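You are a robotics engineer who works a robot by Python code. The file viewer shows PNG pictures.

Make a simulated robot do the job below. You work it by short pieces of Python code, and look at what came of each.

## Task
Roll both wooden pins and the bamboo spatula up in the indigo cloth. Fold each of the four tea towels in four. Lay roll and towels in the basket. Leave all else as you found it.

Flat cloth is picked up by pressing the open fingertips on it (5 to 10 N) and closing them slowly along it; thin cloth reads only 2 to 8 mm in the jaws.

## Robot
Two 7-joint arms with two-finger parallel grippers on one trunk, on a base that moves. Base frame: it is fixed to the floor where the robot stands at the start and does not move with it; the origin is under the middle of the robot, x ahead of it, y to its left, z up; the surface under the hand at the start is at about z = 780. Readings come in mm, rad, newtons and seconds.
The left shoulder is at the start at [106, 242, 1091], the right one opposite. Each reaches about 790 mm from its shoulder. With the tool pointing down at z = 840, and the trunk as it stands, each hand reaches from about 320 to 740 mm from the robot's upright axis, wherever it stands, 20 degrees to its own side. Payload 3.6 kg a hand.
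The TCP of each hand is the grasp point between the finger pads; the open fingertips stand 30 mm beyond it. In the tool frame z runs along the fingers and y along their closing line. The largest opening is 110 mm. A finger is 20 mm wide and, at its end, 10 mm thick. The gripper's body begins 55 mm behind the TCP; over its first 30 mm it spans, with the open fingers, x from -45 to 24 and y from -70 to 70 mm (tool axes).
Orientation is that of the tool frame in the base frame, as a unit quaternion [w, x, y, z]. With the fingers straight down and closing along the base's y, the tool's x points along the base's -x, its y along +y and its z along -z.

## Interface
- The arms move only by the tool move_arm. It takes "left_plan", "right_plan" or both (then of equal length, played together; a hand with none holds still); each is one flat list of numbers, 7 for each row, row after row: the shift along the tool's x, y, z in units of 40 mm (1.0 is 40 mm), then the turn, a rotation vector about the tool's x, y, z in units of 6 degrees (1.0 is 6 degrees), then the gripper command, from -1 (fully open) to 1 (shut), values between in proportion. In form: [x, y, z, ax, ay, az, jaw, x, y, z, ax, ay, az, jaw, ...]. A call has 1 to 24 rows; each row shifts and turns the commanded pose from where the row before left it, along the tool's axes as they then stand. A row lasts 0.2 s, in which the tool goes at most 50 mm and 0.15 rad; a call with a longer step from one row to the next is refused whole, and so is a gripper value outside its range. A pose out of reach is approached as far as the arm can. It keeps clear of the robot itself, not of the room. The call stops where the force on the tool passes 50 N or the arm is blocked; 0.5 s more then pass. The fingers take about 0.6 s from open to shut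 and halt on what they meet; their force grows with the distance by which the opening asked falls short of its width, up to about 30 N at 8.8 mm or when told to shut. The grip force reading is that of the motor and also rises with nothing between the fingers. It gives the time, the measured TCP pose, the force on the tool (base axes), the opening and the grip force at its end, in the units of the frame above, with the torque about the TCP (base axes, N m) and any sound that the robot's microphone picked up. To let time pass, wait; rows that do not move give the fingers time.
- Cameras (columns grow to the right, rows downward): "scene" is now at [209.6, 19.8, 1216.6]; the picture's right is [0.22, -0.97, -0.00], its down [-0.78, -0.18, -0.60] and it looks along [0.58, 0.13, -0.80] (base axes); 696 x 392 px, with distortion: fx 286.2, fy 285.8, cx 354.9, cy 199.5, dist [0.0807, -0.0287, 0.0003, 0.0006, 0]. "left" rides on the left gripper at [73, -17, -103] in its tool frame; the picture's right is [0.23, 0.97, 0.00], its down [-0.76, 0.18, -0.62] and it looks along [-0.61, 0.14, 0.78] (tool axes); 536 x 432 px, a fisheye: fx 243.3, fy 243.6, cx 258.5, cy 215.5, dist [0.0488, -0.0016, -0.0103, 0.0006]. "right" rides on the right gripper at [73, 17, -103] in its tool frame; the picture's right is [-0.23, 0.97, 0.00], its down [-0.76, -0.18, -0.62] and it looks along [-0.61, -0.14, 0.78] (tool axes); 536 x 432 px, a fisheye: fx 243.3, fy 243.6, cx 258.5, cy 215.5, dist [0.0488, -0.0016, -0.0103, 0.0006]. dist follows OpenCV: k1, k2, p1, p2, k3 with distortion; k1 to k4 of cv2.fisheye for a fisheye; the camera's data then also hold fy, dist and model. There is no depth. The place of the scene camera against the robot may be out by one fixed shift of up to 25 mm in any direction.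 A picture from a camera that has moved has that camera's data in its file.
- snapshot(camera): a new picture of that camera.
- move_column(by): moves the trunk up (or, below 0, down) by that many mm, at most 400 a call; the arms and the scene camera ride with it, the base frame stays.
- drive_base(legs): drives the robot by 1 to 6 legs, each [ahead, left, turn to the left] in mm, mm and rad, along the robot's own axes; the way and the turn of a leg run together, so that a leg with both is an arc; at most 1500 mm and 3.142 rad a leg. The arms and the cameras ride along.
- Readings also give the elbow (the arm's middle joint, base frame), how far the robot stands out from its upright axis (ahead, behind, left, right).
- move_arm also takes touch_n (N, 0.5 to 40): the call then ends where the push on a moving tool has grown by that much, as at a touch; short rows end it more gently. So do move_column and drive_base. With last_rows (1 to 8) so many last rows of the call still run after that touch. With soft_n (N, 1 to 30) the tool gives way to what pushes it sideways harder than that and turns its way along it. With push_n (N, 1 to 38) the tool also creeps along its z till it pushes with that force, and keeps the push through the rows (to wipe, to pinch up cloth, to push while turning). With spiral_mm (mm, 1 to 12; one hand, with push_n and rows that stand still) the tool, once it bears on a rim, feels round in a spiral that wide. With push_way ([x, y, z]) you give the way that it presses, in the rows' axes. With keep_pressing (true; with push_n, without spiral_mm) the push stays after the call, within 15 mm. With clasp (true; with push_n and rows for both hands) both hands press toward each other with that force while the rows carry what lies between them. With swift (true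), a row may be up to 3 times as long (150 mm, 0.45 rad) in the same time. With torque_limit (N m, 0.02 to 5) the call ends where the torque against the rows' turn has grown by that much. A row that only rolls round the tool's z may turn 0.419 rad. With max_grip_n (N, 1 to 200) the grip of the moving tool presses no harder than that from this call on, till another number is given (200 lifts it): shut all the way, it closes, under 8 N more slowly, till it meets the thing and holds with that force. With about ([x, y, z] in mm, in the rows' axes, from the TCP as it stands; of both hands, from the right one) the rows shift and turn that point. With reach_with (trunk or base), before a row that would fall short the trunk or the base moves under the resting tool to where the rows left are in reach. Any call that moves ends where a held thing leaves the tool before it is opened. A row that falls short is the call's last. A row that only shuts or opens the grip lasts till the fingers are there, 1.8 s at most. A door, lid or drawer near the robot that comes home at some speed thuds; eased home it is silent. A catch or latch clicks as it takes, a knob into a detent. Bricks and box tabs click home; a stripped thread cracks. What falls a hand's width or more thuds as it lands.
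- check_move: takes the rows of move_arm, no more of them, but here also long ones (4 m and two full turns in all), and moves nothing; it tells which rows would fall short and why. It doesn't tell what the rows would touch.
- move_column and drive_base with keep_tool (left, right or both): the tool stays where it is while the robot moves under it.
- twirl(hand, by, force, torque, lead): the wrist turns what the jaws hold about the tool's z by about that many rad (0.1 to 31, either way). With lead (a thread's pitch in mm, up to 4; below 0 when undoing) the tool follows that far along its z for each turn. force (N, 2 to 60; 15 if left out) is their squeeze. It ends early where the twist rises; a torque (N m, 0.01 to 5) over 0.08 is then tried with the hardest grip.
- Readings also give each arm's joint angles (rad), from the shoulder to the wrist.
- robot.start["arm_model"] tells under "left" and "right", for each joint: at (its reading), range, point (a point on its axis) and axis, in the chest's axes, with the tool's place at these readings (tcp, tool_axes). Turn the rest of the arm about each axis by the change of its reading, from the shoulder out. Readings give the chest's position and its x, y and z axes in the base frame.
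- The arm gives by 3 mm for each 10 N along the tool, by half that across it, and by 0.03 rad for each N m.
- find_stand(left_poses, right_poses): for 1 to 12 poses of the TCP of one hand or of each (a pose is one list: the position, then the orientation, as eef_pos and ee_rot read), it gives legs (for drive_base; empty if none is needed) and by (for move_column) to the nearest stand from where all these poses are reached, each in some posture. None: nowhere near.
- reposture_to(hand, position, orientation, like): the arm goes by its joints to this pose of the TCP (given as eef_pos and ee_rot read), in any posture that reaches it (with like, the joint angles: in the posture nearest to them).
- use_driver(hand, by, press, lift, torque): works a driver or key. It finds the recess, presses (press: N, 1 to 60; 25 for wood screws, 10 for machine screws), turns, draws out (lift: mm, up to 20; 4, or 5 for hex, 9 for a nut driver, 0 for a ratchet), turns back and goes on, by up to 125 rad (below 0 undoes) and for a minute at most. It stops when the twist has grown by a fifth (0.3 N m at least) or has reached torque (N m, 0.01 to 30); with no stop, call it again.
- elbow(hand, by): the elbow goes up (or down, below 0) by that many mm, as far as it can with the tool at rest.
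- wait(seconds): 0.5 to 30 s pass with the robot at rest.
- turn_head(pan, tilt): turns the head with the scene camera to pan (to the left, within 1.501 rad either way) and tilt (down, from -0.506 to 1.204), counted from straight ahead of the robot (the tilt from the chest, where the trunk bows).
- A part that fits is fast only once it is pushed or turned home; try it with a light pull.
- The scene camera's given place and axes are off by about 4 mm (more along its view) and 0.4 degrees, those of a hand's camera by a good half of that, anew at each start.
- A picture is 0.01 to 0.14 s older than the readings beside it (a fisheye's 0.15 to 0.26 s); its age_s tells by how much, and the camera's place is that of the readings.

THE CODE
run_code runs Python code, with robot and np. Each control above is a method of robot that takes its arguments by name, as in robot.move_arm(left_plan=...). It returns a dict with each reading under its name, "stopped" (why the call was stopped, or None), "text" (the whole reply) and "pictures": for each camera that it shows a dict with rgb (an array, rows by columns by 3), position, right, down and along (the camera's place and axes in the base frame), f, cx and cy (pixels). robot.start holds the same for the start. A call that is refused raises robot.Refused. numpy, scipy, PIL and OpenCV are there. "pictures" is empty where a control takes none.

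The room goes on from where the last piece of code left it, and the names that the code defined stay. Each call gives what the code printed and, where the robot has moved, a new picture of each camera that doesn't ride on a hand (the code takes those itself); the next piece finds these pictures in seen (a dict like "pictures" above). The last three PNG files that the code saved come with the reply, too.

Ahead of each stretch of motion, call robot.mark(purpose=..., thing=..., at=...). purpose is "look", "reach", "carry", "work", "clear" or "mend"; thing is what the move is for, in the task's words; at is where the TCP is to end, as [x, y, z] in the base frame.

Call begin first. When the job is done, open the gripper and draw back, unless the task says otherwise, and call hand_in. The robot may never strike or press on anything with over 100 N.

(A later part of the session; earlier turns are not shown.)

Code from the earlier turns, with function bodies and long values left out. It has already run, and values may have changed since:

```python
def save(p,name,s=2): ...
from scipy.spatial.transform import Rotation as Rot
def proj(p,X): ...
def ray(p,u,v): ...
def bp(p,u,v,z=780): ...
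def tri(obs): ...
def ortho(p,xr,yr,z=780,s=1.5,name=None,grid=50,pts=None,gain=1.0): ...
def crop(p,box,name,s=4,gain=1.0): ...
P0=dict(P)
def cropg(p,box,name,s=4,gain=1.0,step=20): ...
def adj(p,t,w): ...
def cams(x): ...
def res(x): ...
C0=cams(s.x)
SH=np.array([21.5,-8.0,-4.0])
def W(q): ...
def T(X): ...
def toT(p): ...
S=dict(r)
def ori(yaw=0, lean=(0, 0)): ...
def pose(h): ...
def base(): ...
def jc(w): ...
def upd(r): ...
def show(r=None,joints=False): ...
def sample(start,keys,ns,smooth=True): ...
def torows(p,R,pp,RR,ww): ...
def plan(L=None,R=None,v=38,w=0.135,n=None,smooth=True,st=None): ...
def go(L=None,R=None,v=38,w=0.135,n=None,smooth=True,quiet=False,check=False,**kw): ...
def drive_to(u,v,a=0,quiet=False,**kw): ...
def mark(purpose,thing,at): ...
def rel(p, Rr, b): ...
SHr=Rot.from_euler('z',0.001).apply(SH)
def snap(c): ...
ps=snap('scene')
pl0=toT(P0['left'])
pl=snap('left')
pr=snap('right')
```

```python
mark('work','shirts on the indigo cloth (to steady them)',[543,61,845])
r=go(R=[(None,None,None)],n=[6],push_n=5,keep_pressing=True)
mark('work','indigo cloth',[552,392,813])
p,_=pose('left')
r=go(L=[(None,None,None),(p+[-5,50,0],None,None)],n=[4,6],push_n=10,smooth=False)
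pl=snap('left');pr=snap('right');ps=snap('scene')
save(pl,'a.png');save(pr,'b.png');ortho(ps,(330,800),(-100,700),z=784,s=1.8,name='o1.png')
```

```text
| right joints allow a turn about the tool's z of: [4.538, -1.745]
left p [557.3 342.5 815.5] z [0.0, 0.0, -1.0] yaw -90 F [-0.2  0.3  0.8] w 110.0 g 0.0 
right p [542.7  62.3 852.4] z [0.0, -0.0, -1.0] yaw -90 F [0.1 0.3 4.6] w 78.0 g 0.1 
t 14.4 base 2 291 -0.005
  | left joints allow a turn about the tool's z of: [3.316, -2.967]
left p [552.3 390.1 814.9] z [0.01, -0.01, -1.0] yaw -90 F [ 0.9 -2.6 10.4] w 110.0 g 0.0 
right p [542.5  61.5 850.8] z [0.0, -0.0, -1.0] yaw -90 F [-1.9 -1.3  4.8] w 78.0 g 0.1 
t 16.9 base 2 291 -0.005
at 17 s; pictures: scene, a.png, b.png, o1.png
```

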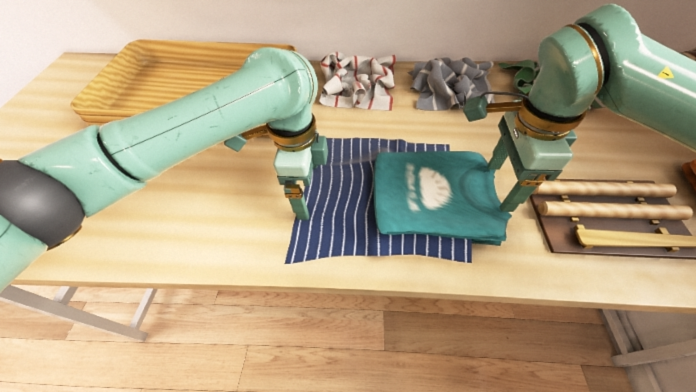

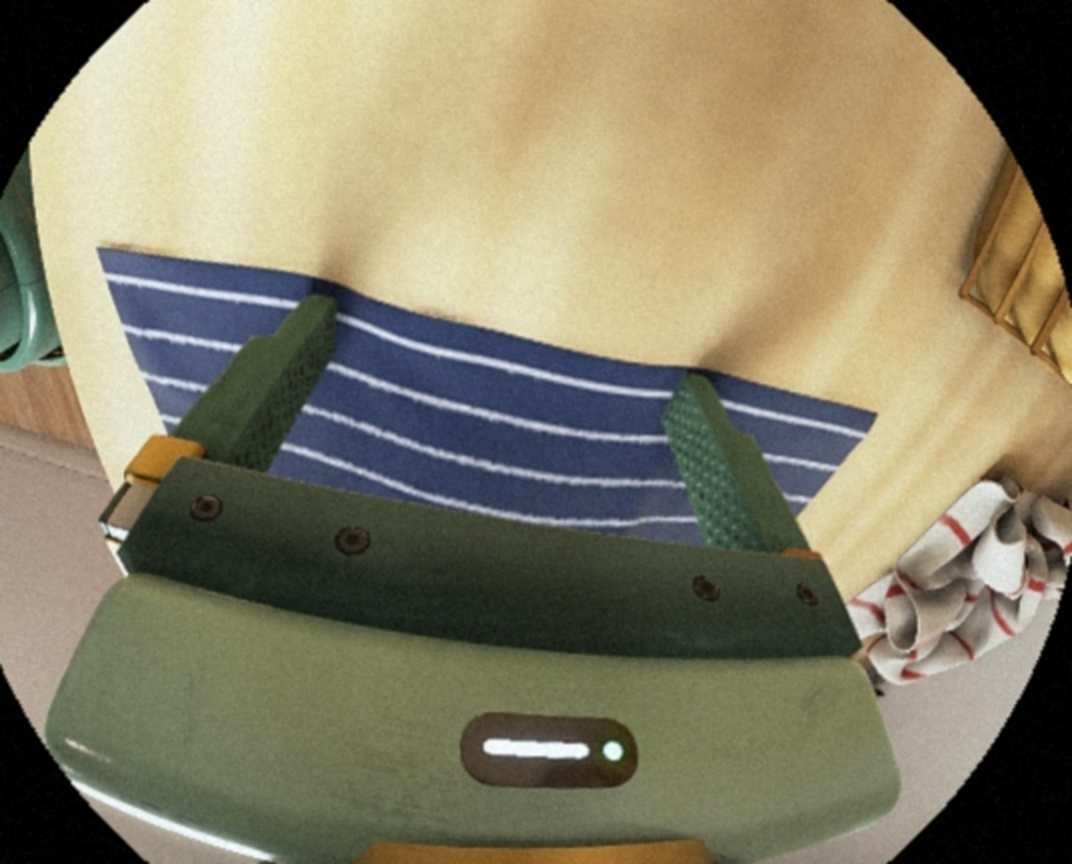

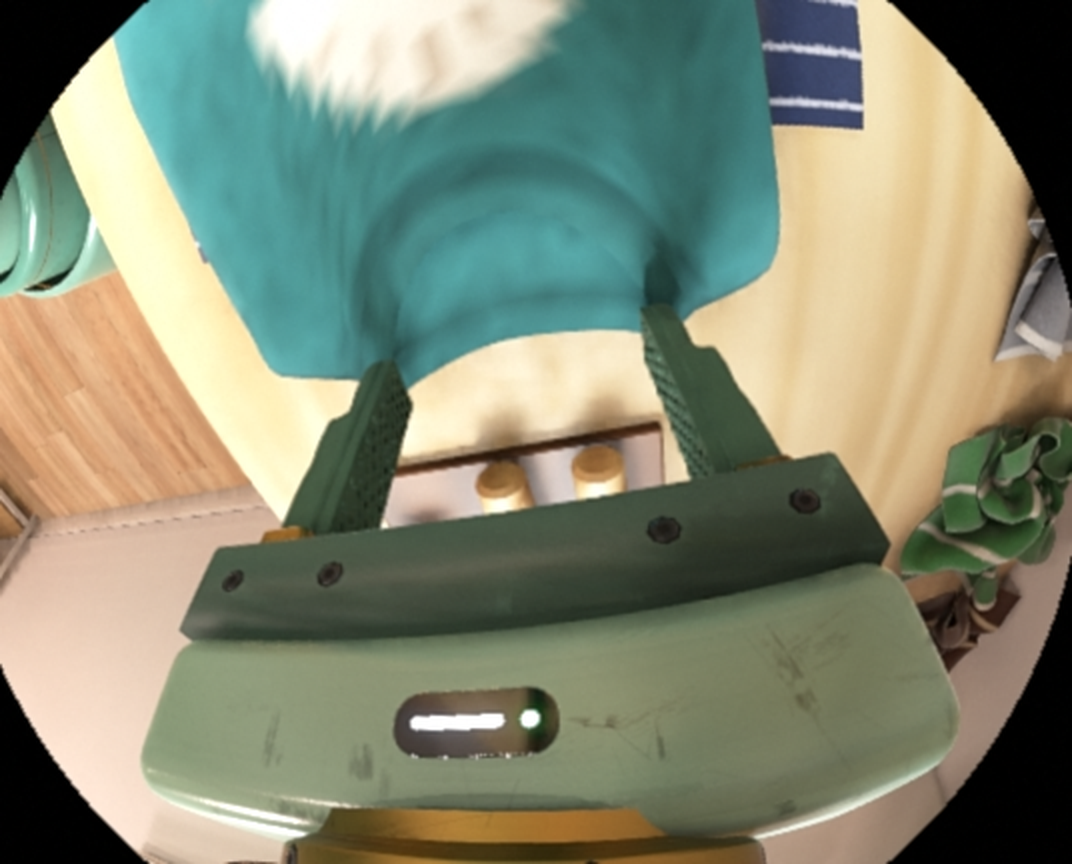

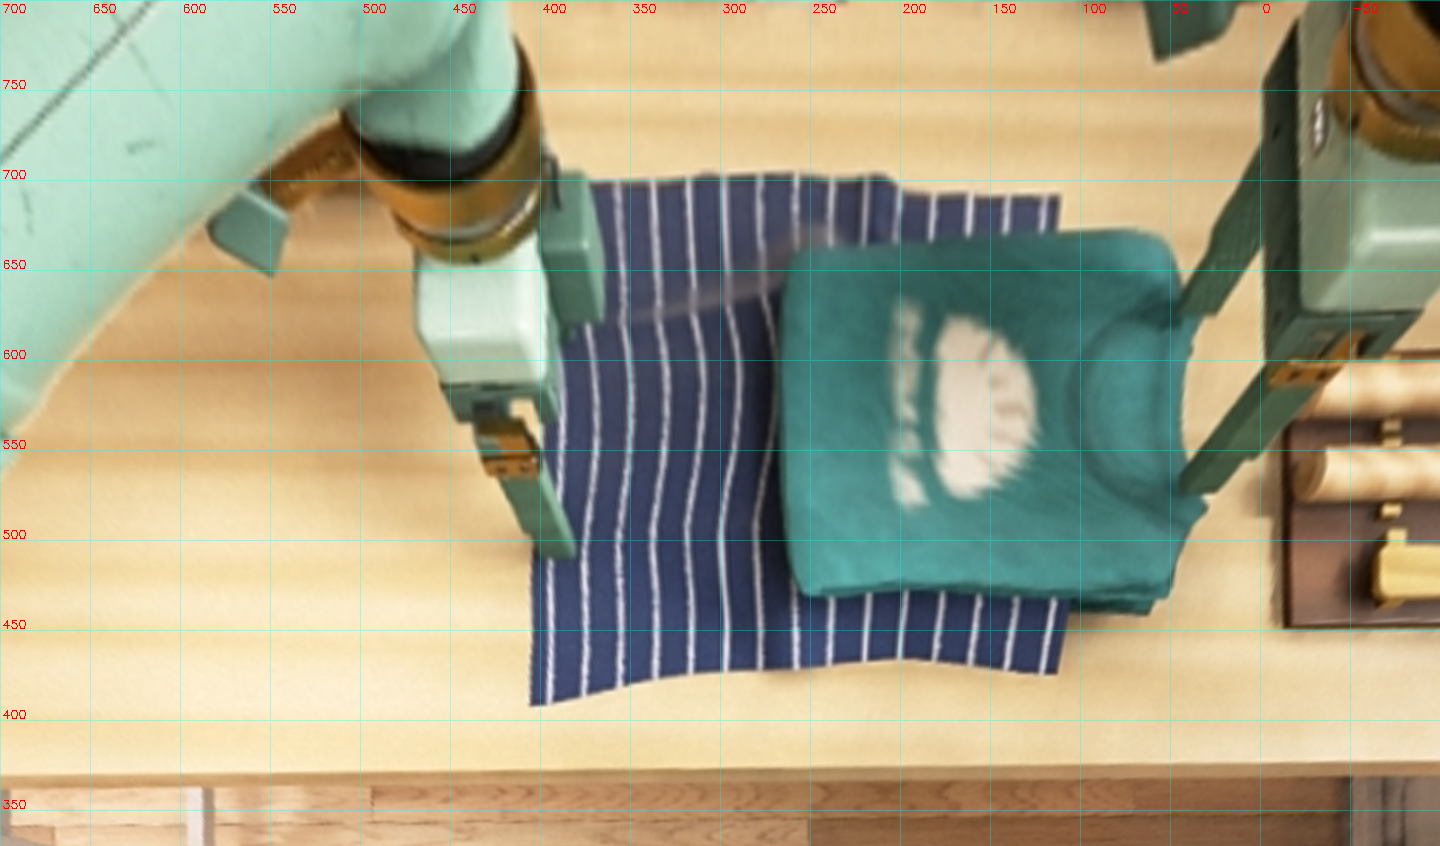

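```python
mark('work','indigo cloth',[536,610,814])
p,_=pose('left')
r=go(L=[(None,None,None),([540,490,p[2]],None,None),([536,612,p[2]],None,None)],n=[2,10,11],push_n=15,smooth=False)
pl=snap('left');pr=snap('right');ps=snap('scene')
save(pl,'a.png');ortho(ps,(330,800),(-100,700),z=784,s=1.8,name='o1.png')
```

```text
| left joints allow a turn about the tool's z of: [2.793, -3.316]
left p [536.1 612.5 813.8] z [0.01, -0.01, -1.0] yaw -90 F [ 0.3 -3.7 15.8] w 110.0 g 0.1 
right p [542.   61.6 847. ] z [0.0, -0.0, -1.0] yaw -90 F [0.9 1.9 5.2] w 78.0 g 0.4 
t 22.0 base 2 291 -0.005
at 22 s; pictures: scene, a.png, o1.png
```

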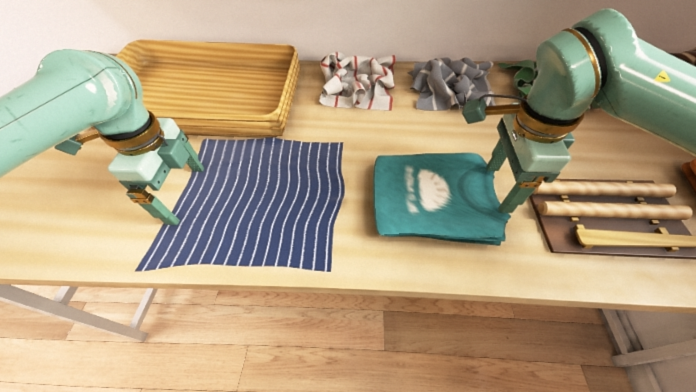

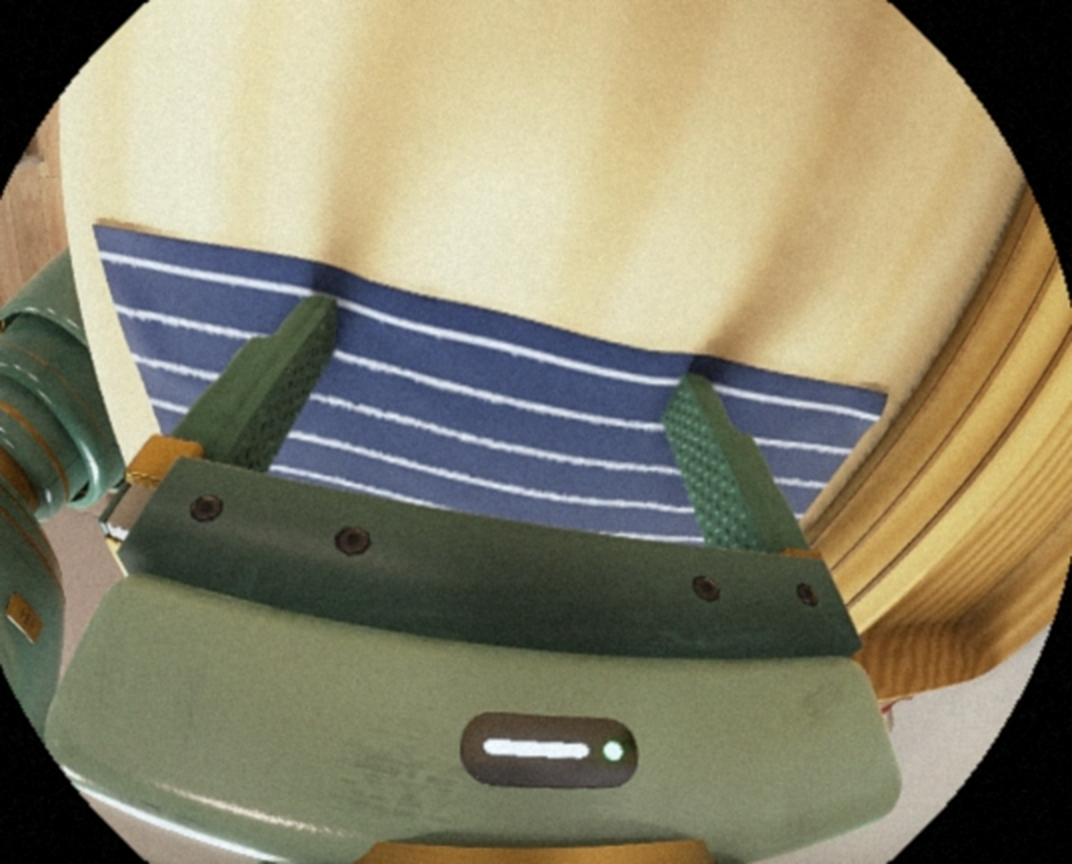

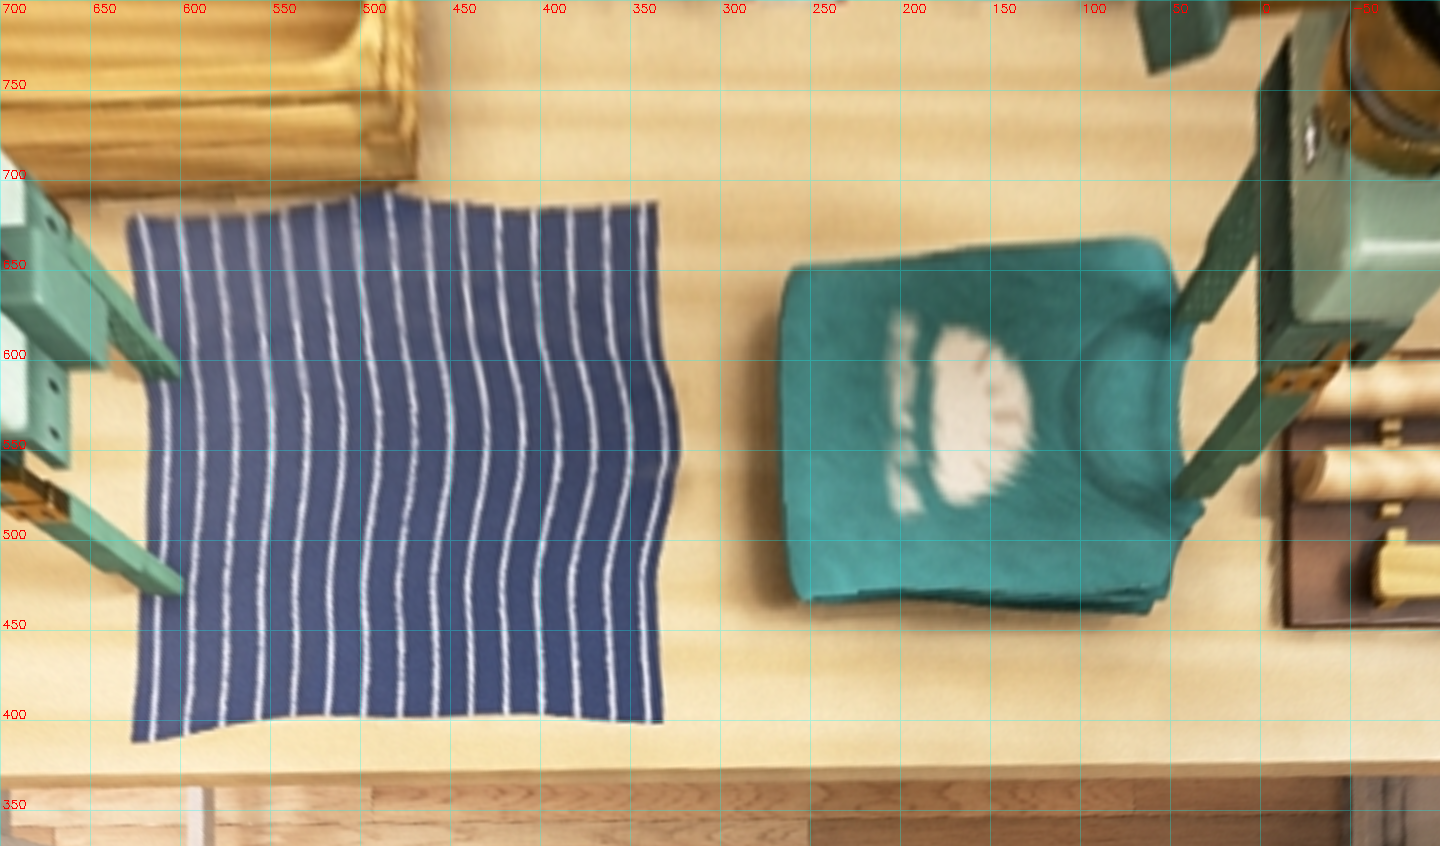

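```python
cropg(ps,(520,165,696,270),'a.png',8)
cropg(pr,(190,200,350,275),'b.png',8)
ortho(toT(C0['scene']),(420,620),(-260,20),z=812,s=4,name='o1.png',grid=20)
PS1=ps;PR1=pr
```

```text
at 22 s; pictures: a.png, b.png, o1.png
```

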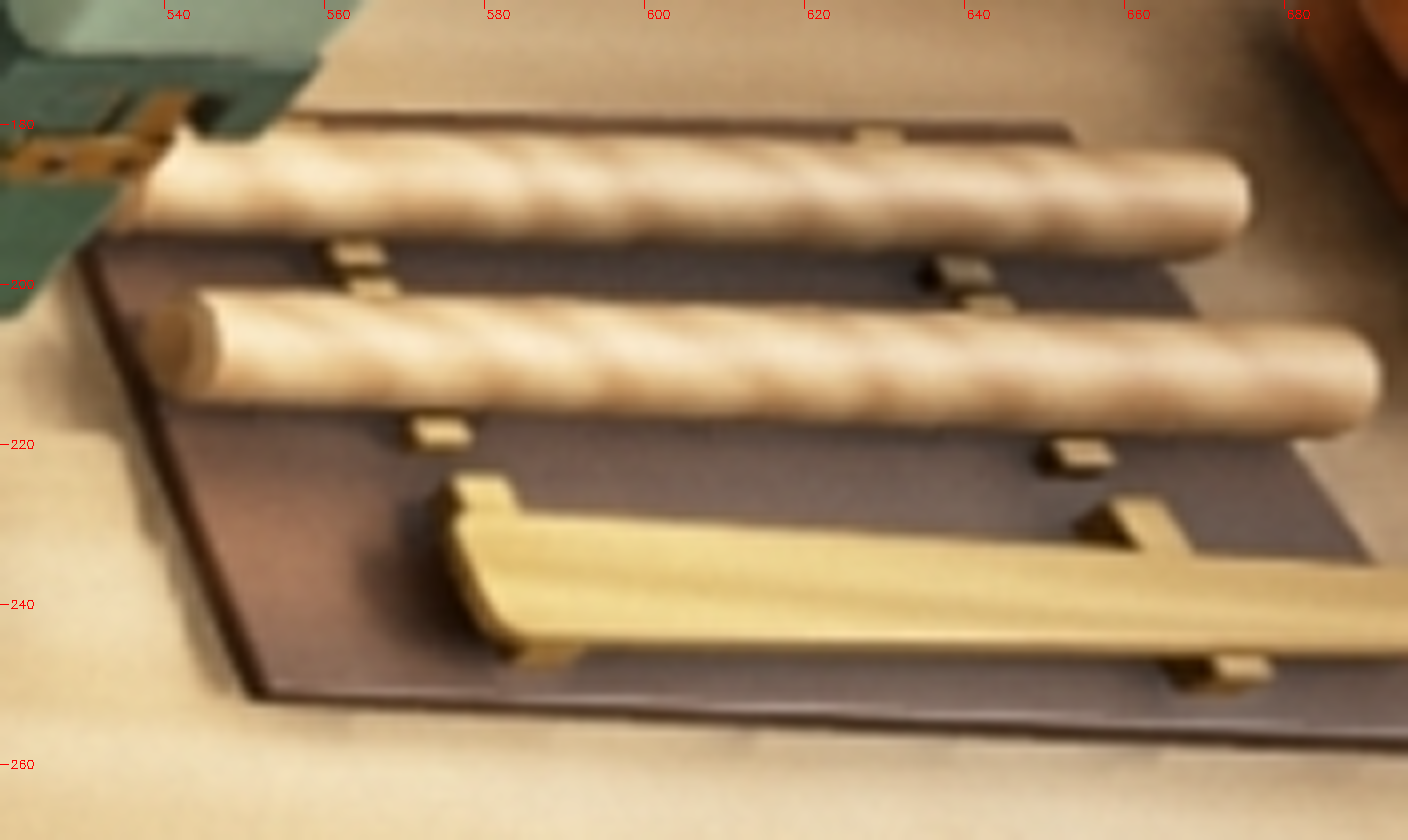

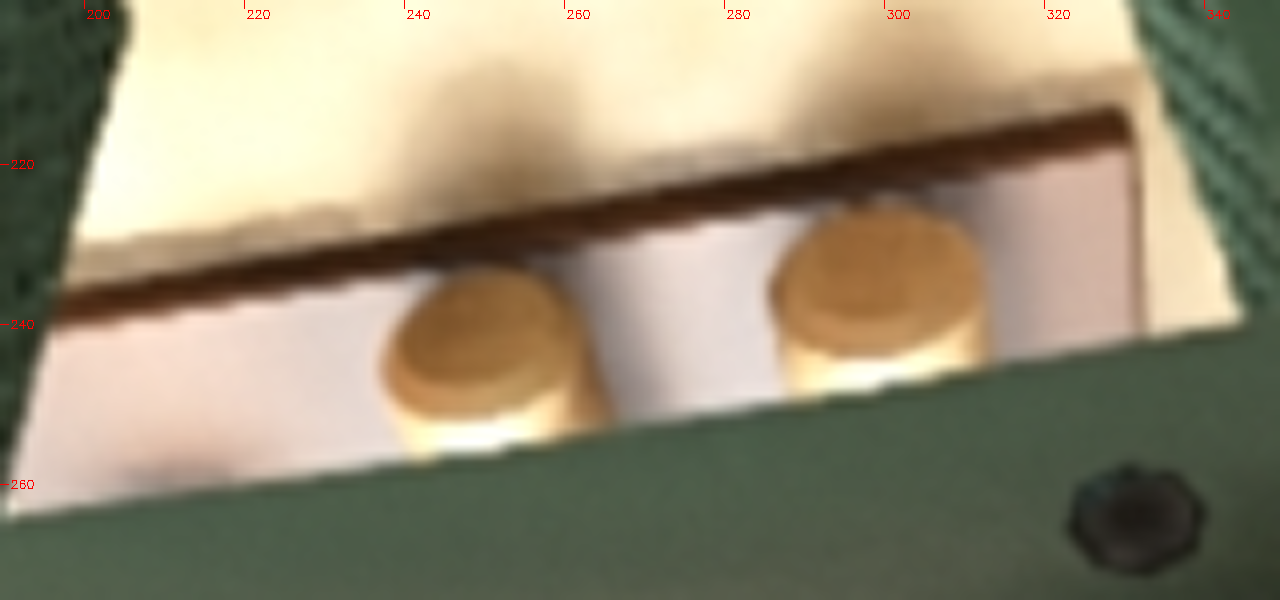

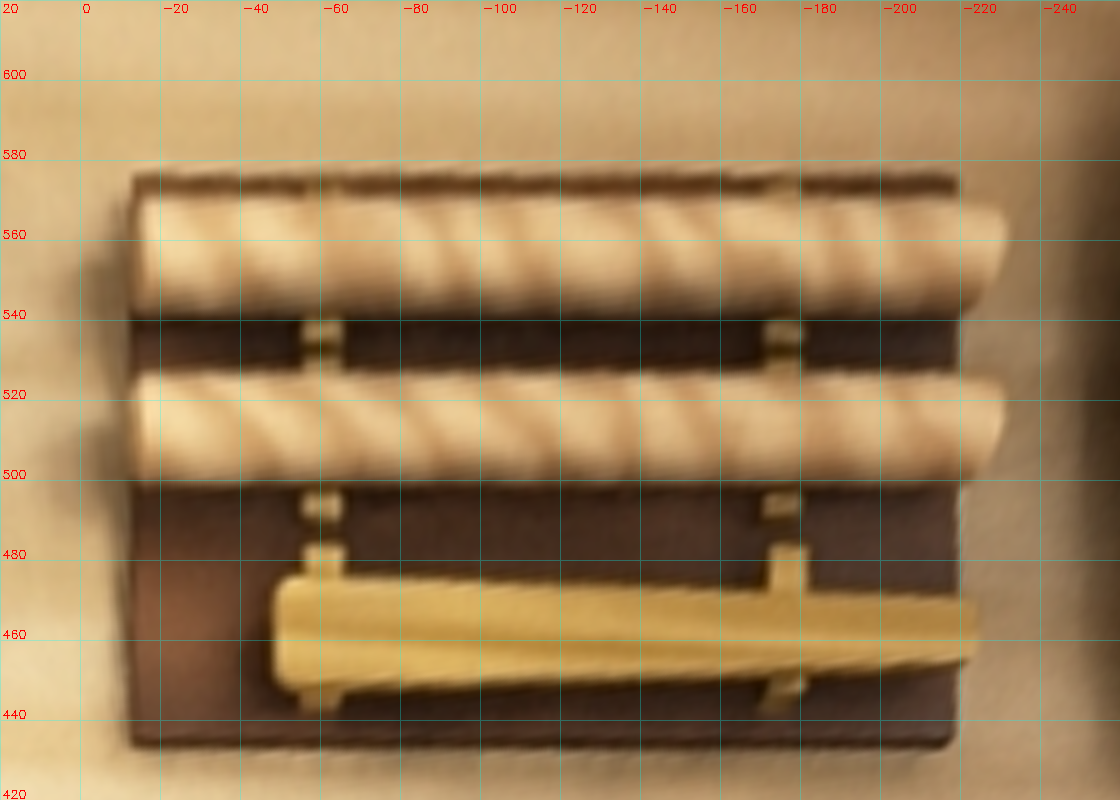

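```python
cs,cl,cr=[toT(C0[k]) for k in ['scene','left','right']]
print('near pin L',tri([(PR1,250.3,240),(PS1,540.5,207.5),(cs,384.8,208.5),(cl,178.5,60.5)]))
print('far pin L',tri([(PR1,299.5,232),(cs,386.3,189.5),(cl,177.5,94.5)]))
print('near pin R',tri([(PS1,688,212),(cs,519,223.5),(cr,325.5,204),(cl,43,68)]))
print('far pin R',tri([(PS1,672.5,190),(cs,514.5,202),(cr,328.5,228.5),(cl,46,96)]))
print('spat blade',tri([(PS1,577.5,236),(cs,404.3,237.5),(cr,448.5,143),(cl,154,20)]))
print('spat handle',tri([(cs,523.5,252),(cr,321.5,171),(cl,44,34)]))
for a,b in [((237,243),(262.5,241))]:
    d=np.linalg.norm(tri([(PR1,250.3,240),(cs,384.8,208.5)])[0]-PR1['position']); print(d*np.arccos(ray(PR1,*a)@ray(PR1,*b)))
# table plane check by cloth corners
ortho(ps,(370,720),(300,660),z=785,s=3,name='o1.png',grid=20)
```

```text
near pin L (array([519.7, -11.5, 801.3]), [4.628938080787753, 4.071192251598223, 1.8952675842096562, 4.597678208362498])
far pin L (array([562.6, -12.4, 798.5]), [2.8423602613759154, 2.6968327777944614, 2.620238547524304])
near pin R (array([ 516. , -227.8,  810.4]), [5.002233461127183, 0.9496039274112955, 2.572324262460378, 2.520101103140753])
far pin R (array([ 560.2, -228.8,  810. ]), [4.942890821405337, 1.341027043214885, 1.9127261658383095, 2.4860210645682086])
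spat blade (array([466.7, -47.3, 806.1]), [3.4753499167530872, 1.5833099689275116, 0.6659777169972843, 1.5687040763316946])
spat handle (array([ 463.7, -225.6,  809.3]), [1.370454146053743, 1.0730244686692354, 1.0628240991176885])
22.42404973881408
at 22 s; pictures: o1.png
```

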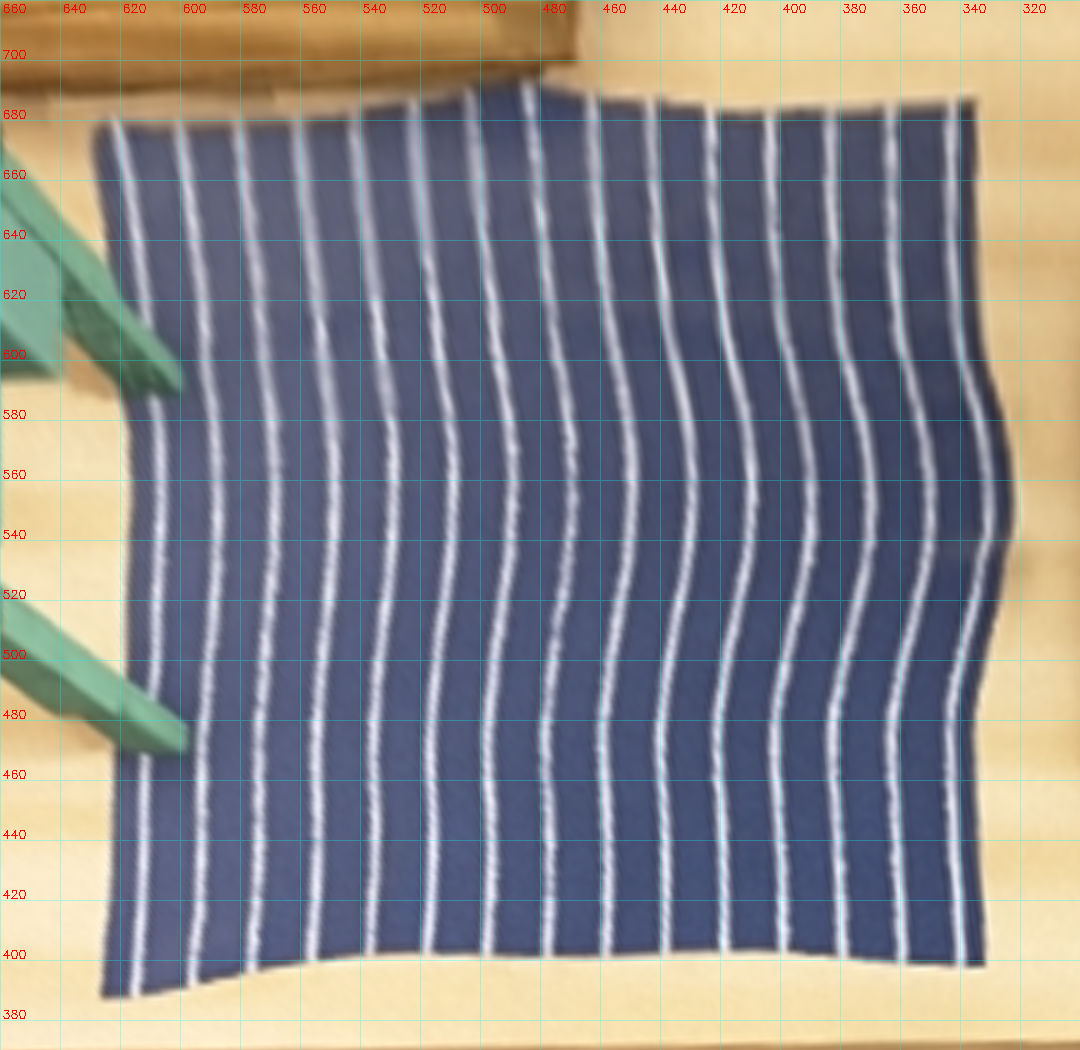

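```python
go(R=[([542,50,880],None,60),([518,-120,875],ori(-90),36),([518,-120,828],None,None),([518,-120,900],None,None),([500,480,900],None,None),([490,480,818],None,None)],check=True)
mark('reach','wooden pin',[518,-120,862])
go(L=[([534,620,850],None,90),([480,715,890],ori(-90),40)],R=[([541,52,880],None,60),([518,-120,868],ori(-90),36)],v=[20,35])
pr=snap('right');ps=snap('scene')
save(pr,'a.png');ortho(pr,(420,620),(-200,20),z=806,s=4,name='o1.png',grid=20)
ortho(ps,(370,720),(0,660),z=785,s=2,name='o2.png',grid=50)
```

```text
32 rows: right hand would fall short: row 21, 22, 23, 24 (row 21: joint 2 at its end (1 is at the shoulder); short by 15.0 mm and 0.0 rad; the last pose is in reach with the trunk moved by -100.0 mm; with reach_with the robot looks for a place from which the rows are in reach)
  | left joints allow a turn about the tool's z of: [2.967, -3.491]
  | right joints allow a turn about the tool's z of: [5.061, -1.396]
left p [480.  715.9 884.2] z [-0.0, 0.01, -1.0] yaw -90 F [-0.2  0.1  0. ] w 40.0 g 0.1 
right p [ 518.8 -120.   866.7] z [-0.0, -0.0, -1.0] yaw -90 F [0.4 0.1 0. ] w 36.0 g 0.0 
t 24.0 base 2 291 -0.005
at 24 s; pictures: scene, a.png, o1.png, o2.png
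```

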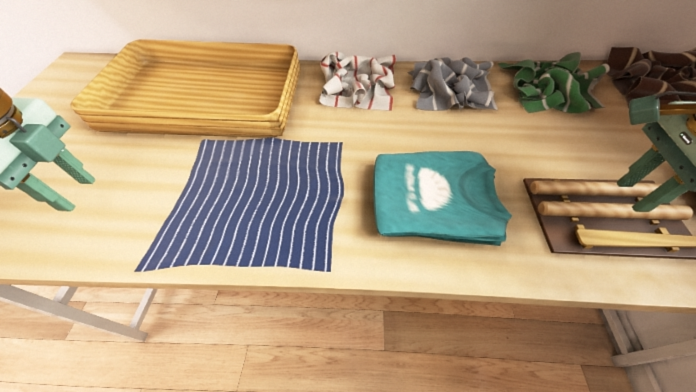

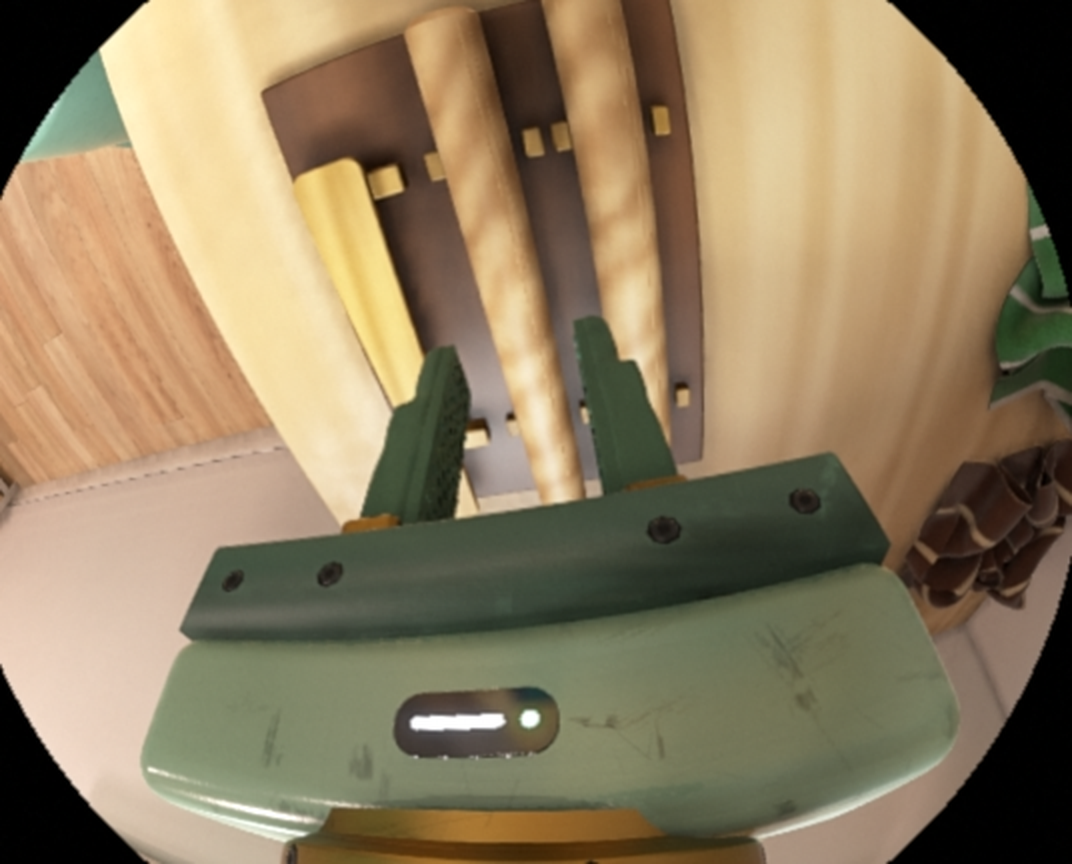

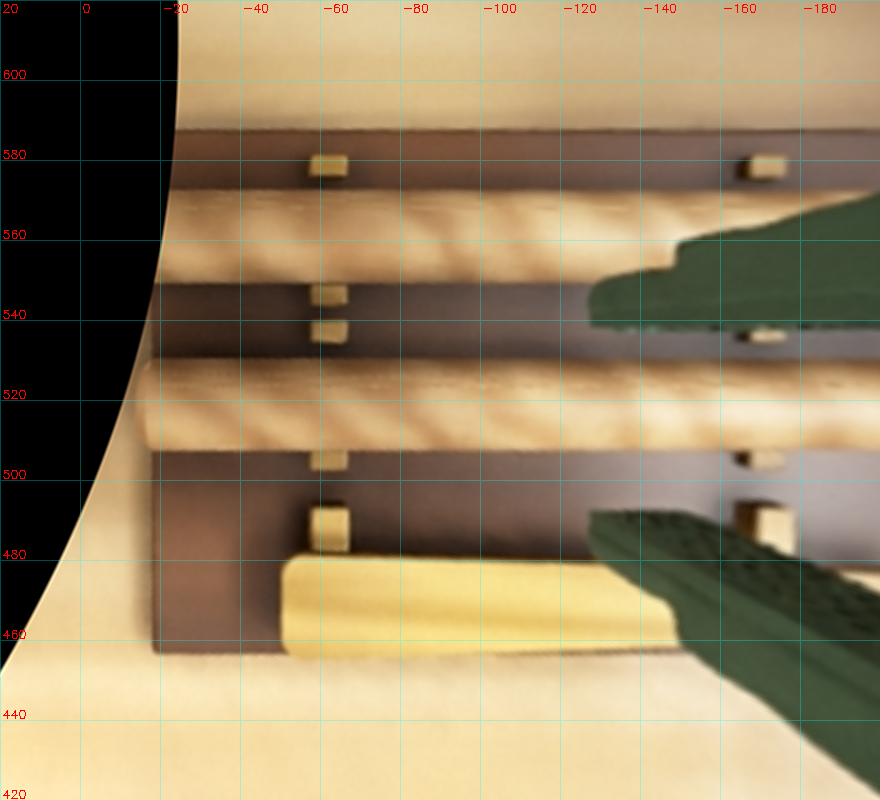

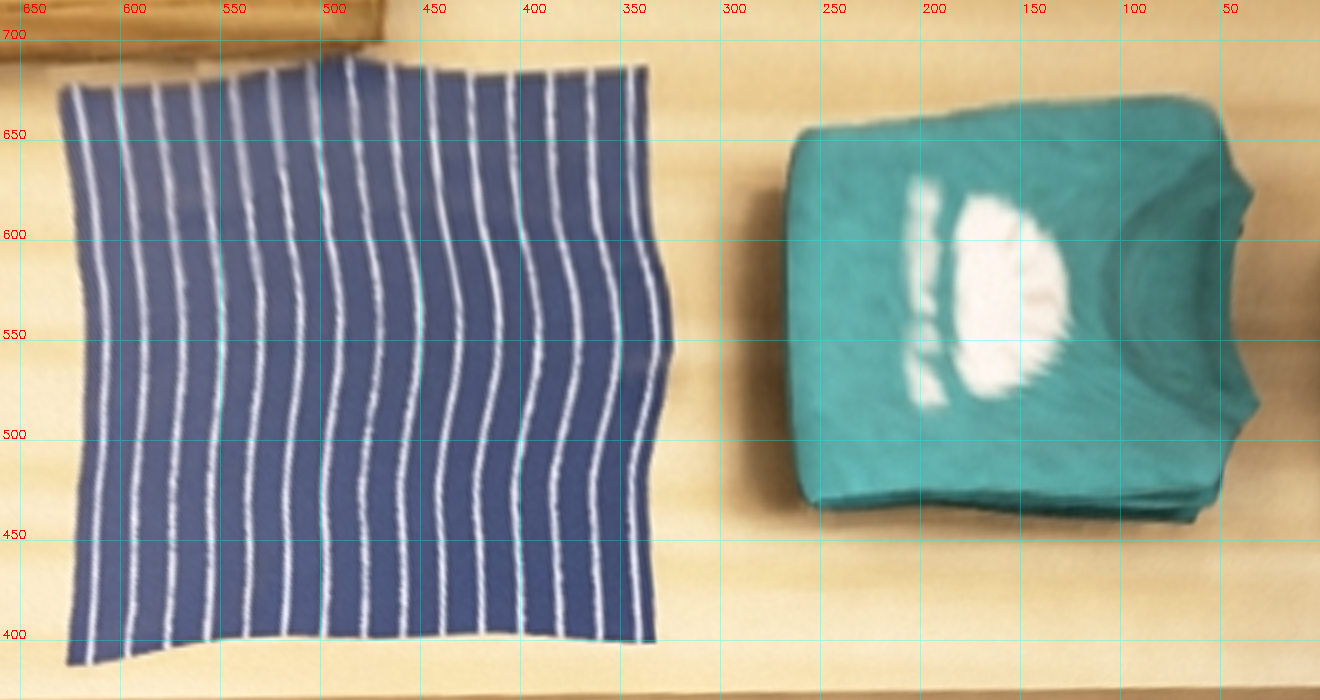

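```python
b=(0,390,0)
go(R=[rel([561,-120,880],ori(-90),b),rel([561,-120,824],ori(-90),b),rel([465,-130,880],ori(-90),b),rel([465,-130,830],ori(-90),b),rel([465,-130,880],ori(-90),b),rel([490,480,880],ori(-90),b),rel([490,480,818],ori(-90),b)],check=True)
mark('reach','wooden pin',[518.5,-120,824])
go(R=[([518.5,-120,835],None,34),([518.5,-120,824],None,34)],v=[16,6],quiet=True)
go(R=[(None,None,0)],n=[1],max_grip_n=15)
pr=snap('right'); save(pr,'a.png')
```

```text
35 rows: every row is in reach
  | right joints allow a turn about the tool's z of: [4.887, -1.396]
left p [480.3 715.8 884.7] z [-0.0, 0.01, -1.0] yaw -90 F [ 0.1  0.3 -0.6] w 40.0 g 0.0 
right p [ 518.4 -119.4  823.9] z [-0.0, -0.0, -1.0] yaw -90 F [ 0.6 -0.   1.2] w 23.2 g 13.8 
t 26.0 base 2 291 -0.005
at 26 s; pictures: scene, a.png
```

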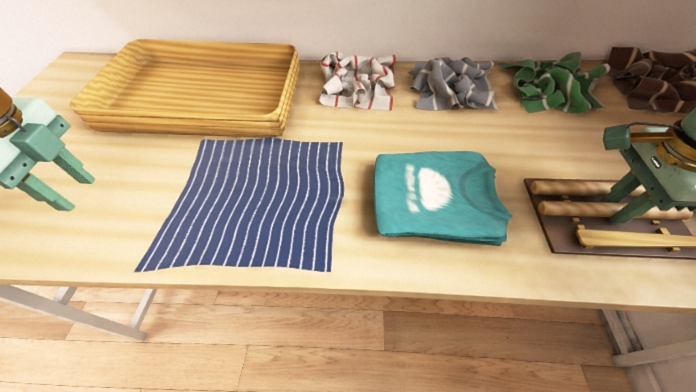

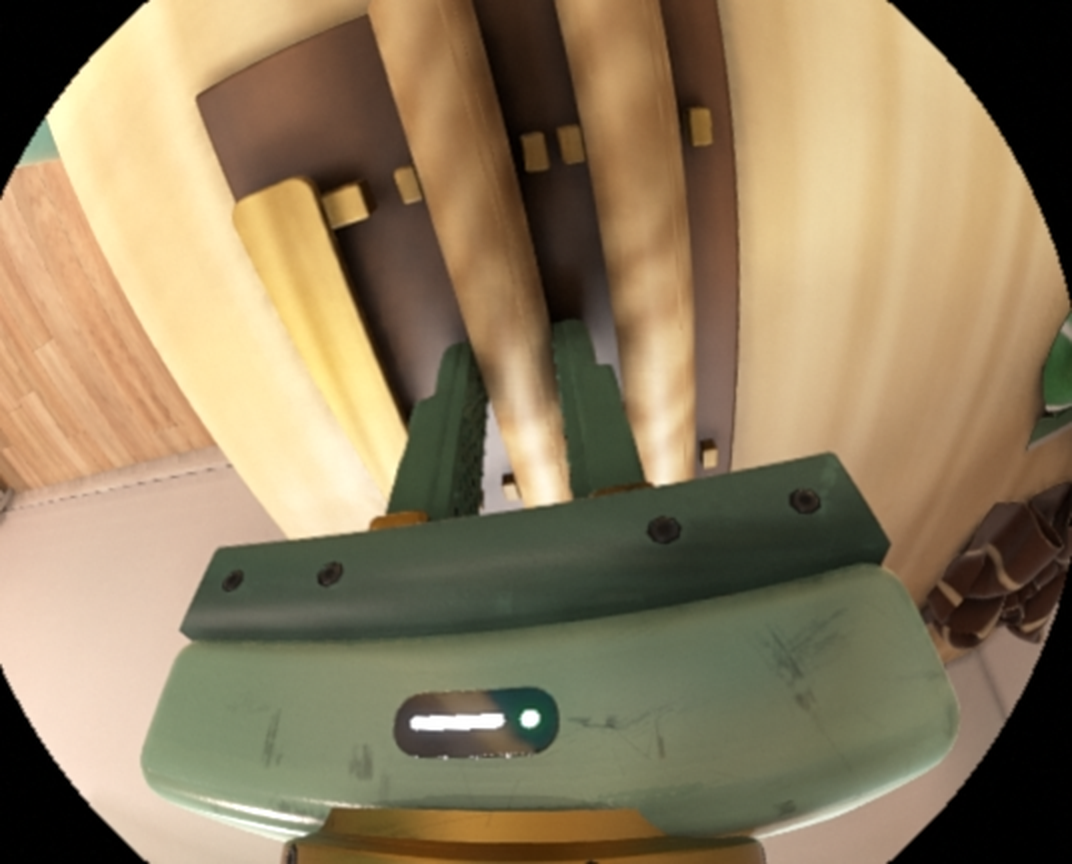

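```python
mark('carry','wooden pin',[488,478,820])
go(R=[([518,-118,865],None,0),([515,-60,890],None,0)],v=[18,30],quiet=True)
drive_to(0,390,0,quiet=True)
go(R=[([492,440,885],ori(-90),0),([488,478,832],ori(-90),0)],v=[40,18])
pr=snap('right');ps=snap('scene')
save(pr,'a.png');ortho(ps,(370,720),(250,700),z=785,s=2.5,name='o2.png',grid=50)
```

```text
| right joints allow a turn about the tool's z of: [4.014, -2.269]
left p [476.  814.8 884.5] z [-0.0, 0.01, -1.0] yaw -90 F [-0.3  0.5 -0.3] w 40.0 g 0.1 
right p [487.8 478.3 832.4] z [-0.0, -0.0, -1.0] yaw -90 F [-0.6  0.2 -0.7] w 23.2 g 13.8 
t 33.2 base 2 384 0.007
at 33 s; pictures: scene, a.png, o2.png
```

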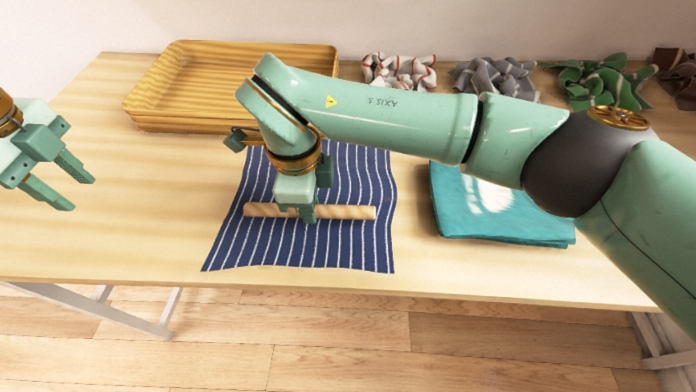

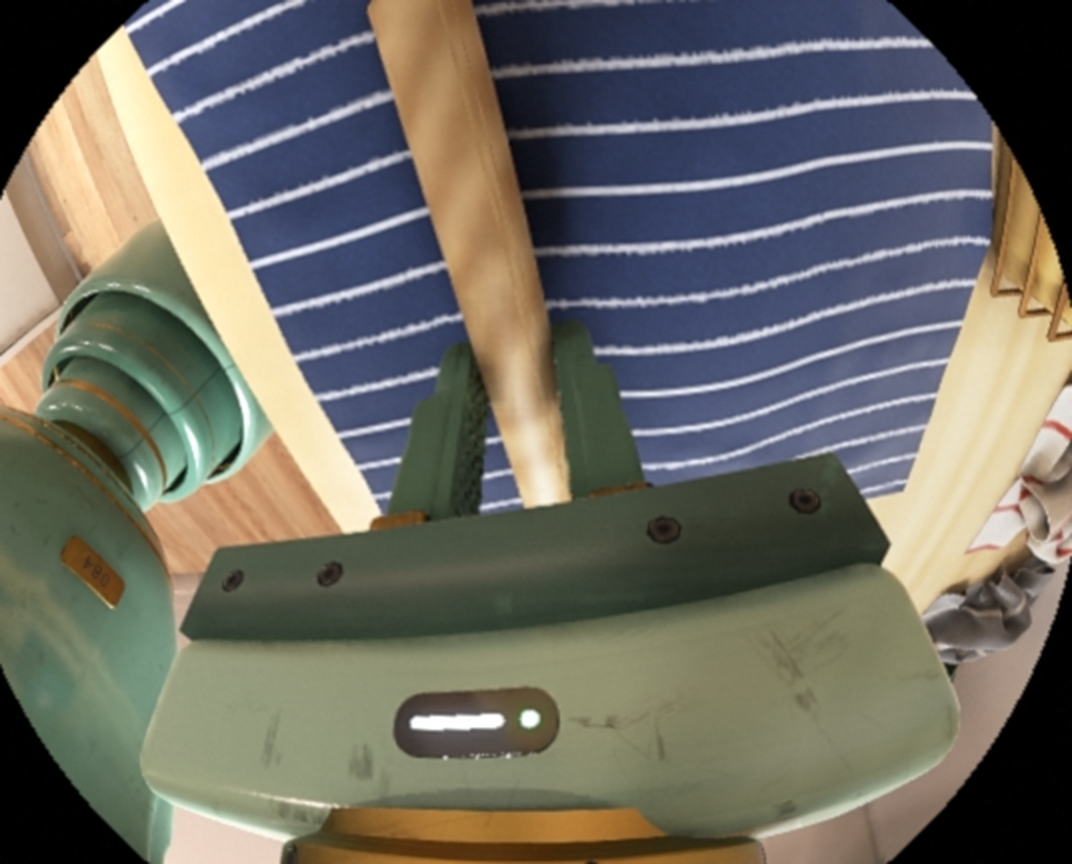

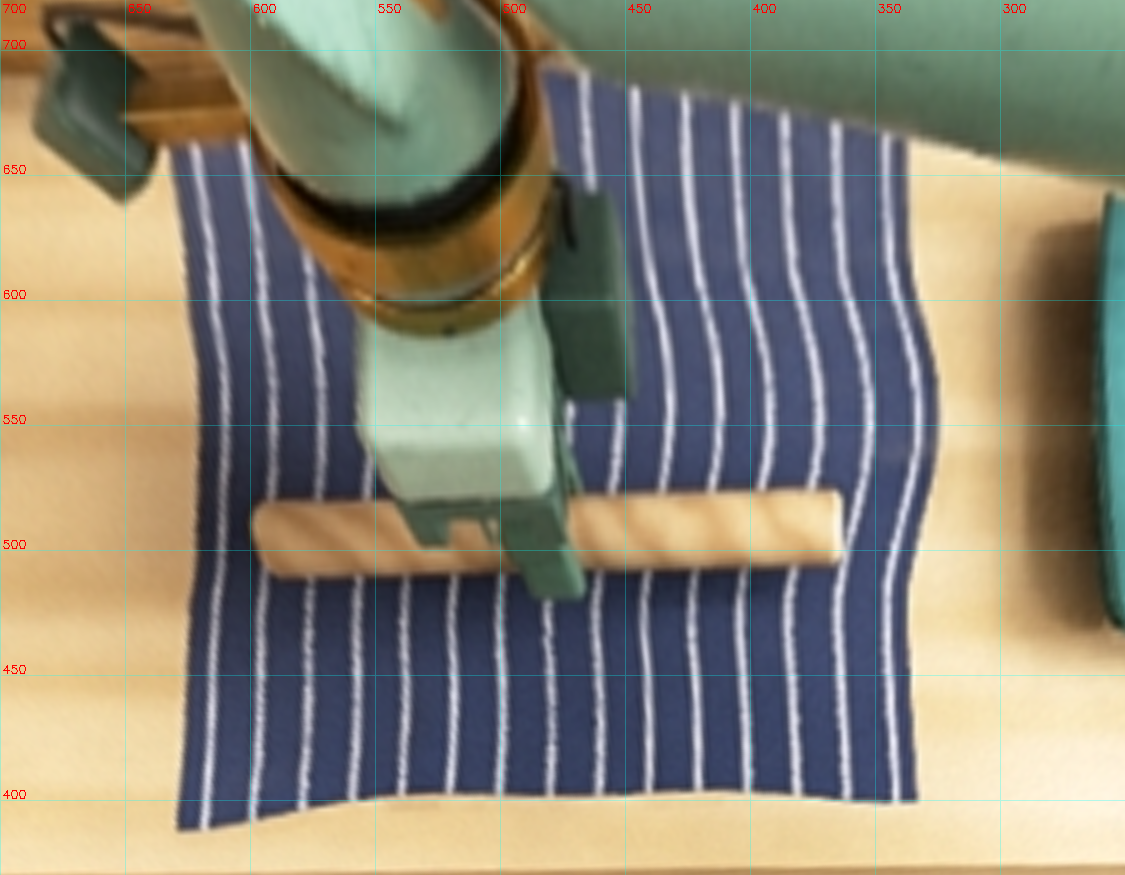

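```python
r=go(R=[([488,480,816],None,0)],v=3,touch_n=2.5)
p,_=pose('right')
mark('clear','wooden pin',[488,480,865])
go(R=[(None,None,33)],n=[2],quiet=True)
mark('reach','second wooden pin',[561,-120,860])
go(R=[(p+[0,-2,35],None,34),([500,400,890],None,34),([558,-60,885],None,34),([561,-120,858],None,34)],v=[14,35,42,25])
pr=snap('right');ps=snap('scene')
ortho(pr,(420,620),(-200,20),z=801,s=4,name='o1.png',grid=20);ortho(ps,(370,720),(250,700),z=785,s=2.5,name='o2.png',grid=50)
```

```text
STOPPED: stopped in row 6 (right hand): the force on the tool changed by as much as was asked; the commanded pose now lies on the row's line, as far along as the tool got
  | right joints allow a turn about the tool's z of: [4.014, -2.269]
  | stopped in row 6 (right hand): the force on the tool changed by as much as was asked; the commanded pose now lies on the row's line, as far along as the tool got
left p [476.1 814.8 884.4] z [-0.0, 0.01, -1.0] yaw -90 F [-0.2  0.3 -0.1] w 40.0 g 0.0 
right p [488.5 480.5 816.9] z [-0.0, -0.0, -1.0] yaw -90 F [ 0.3 -0.6 -0.3] w 23.2 g 13.8 
t 35.2 base 2 384 0.007
  | right joints allow a turn about the tool's z of: [5.236, -1.047]
left p [476.  814.7 884.5] z [-0.0, 0.01, -1.0] yaw -90 F [ 0.   0.2 -0.2] w 40.0 g 0.1 
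right p [ 563.  -119.6  856.7] z [0.0, 0.0, -1.0] yaw -90 F [-0.  -0.2  0.1] w 33.2 g 0.1 
t 40.6 base 2 384 0.007
at 41 s; pictures: scene, o1.png, o2.png
```

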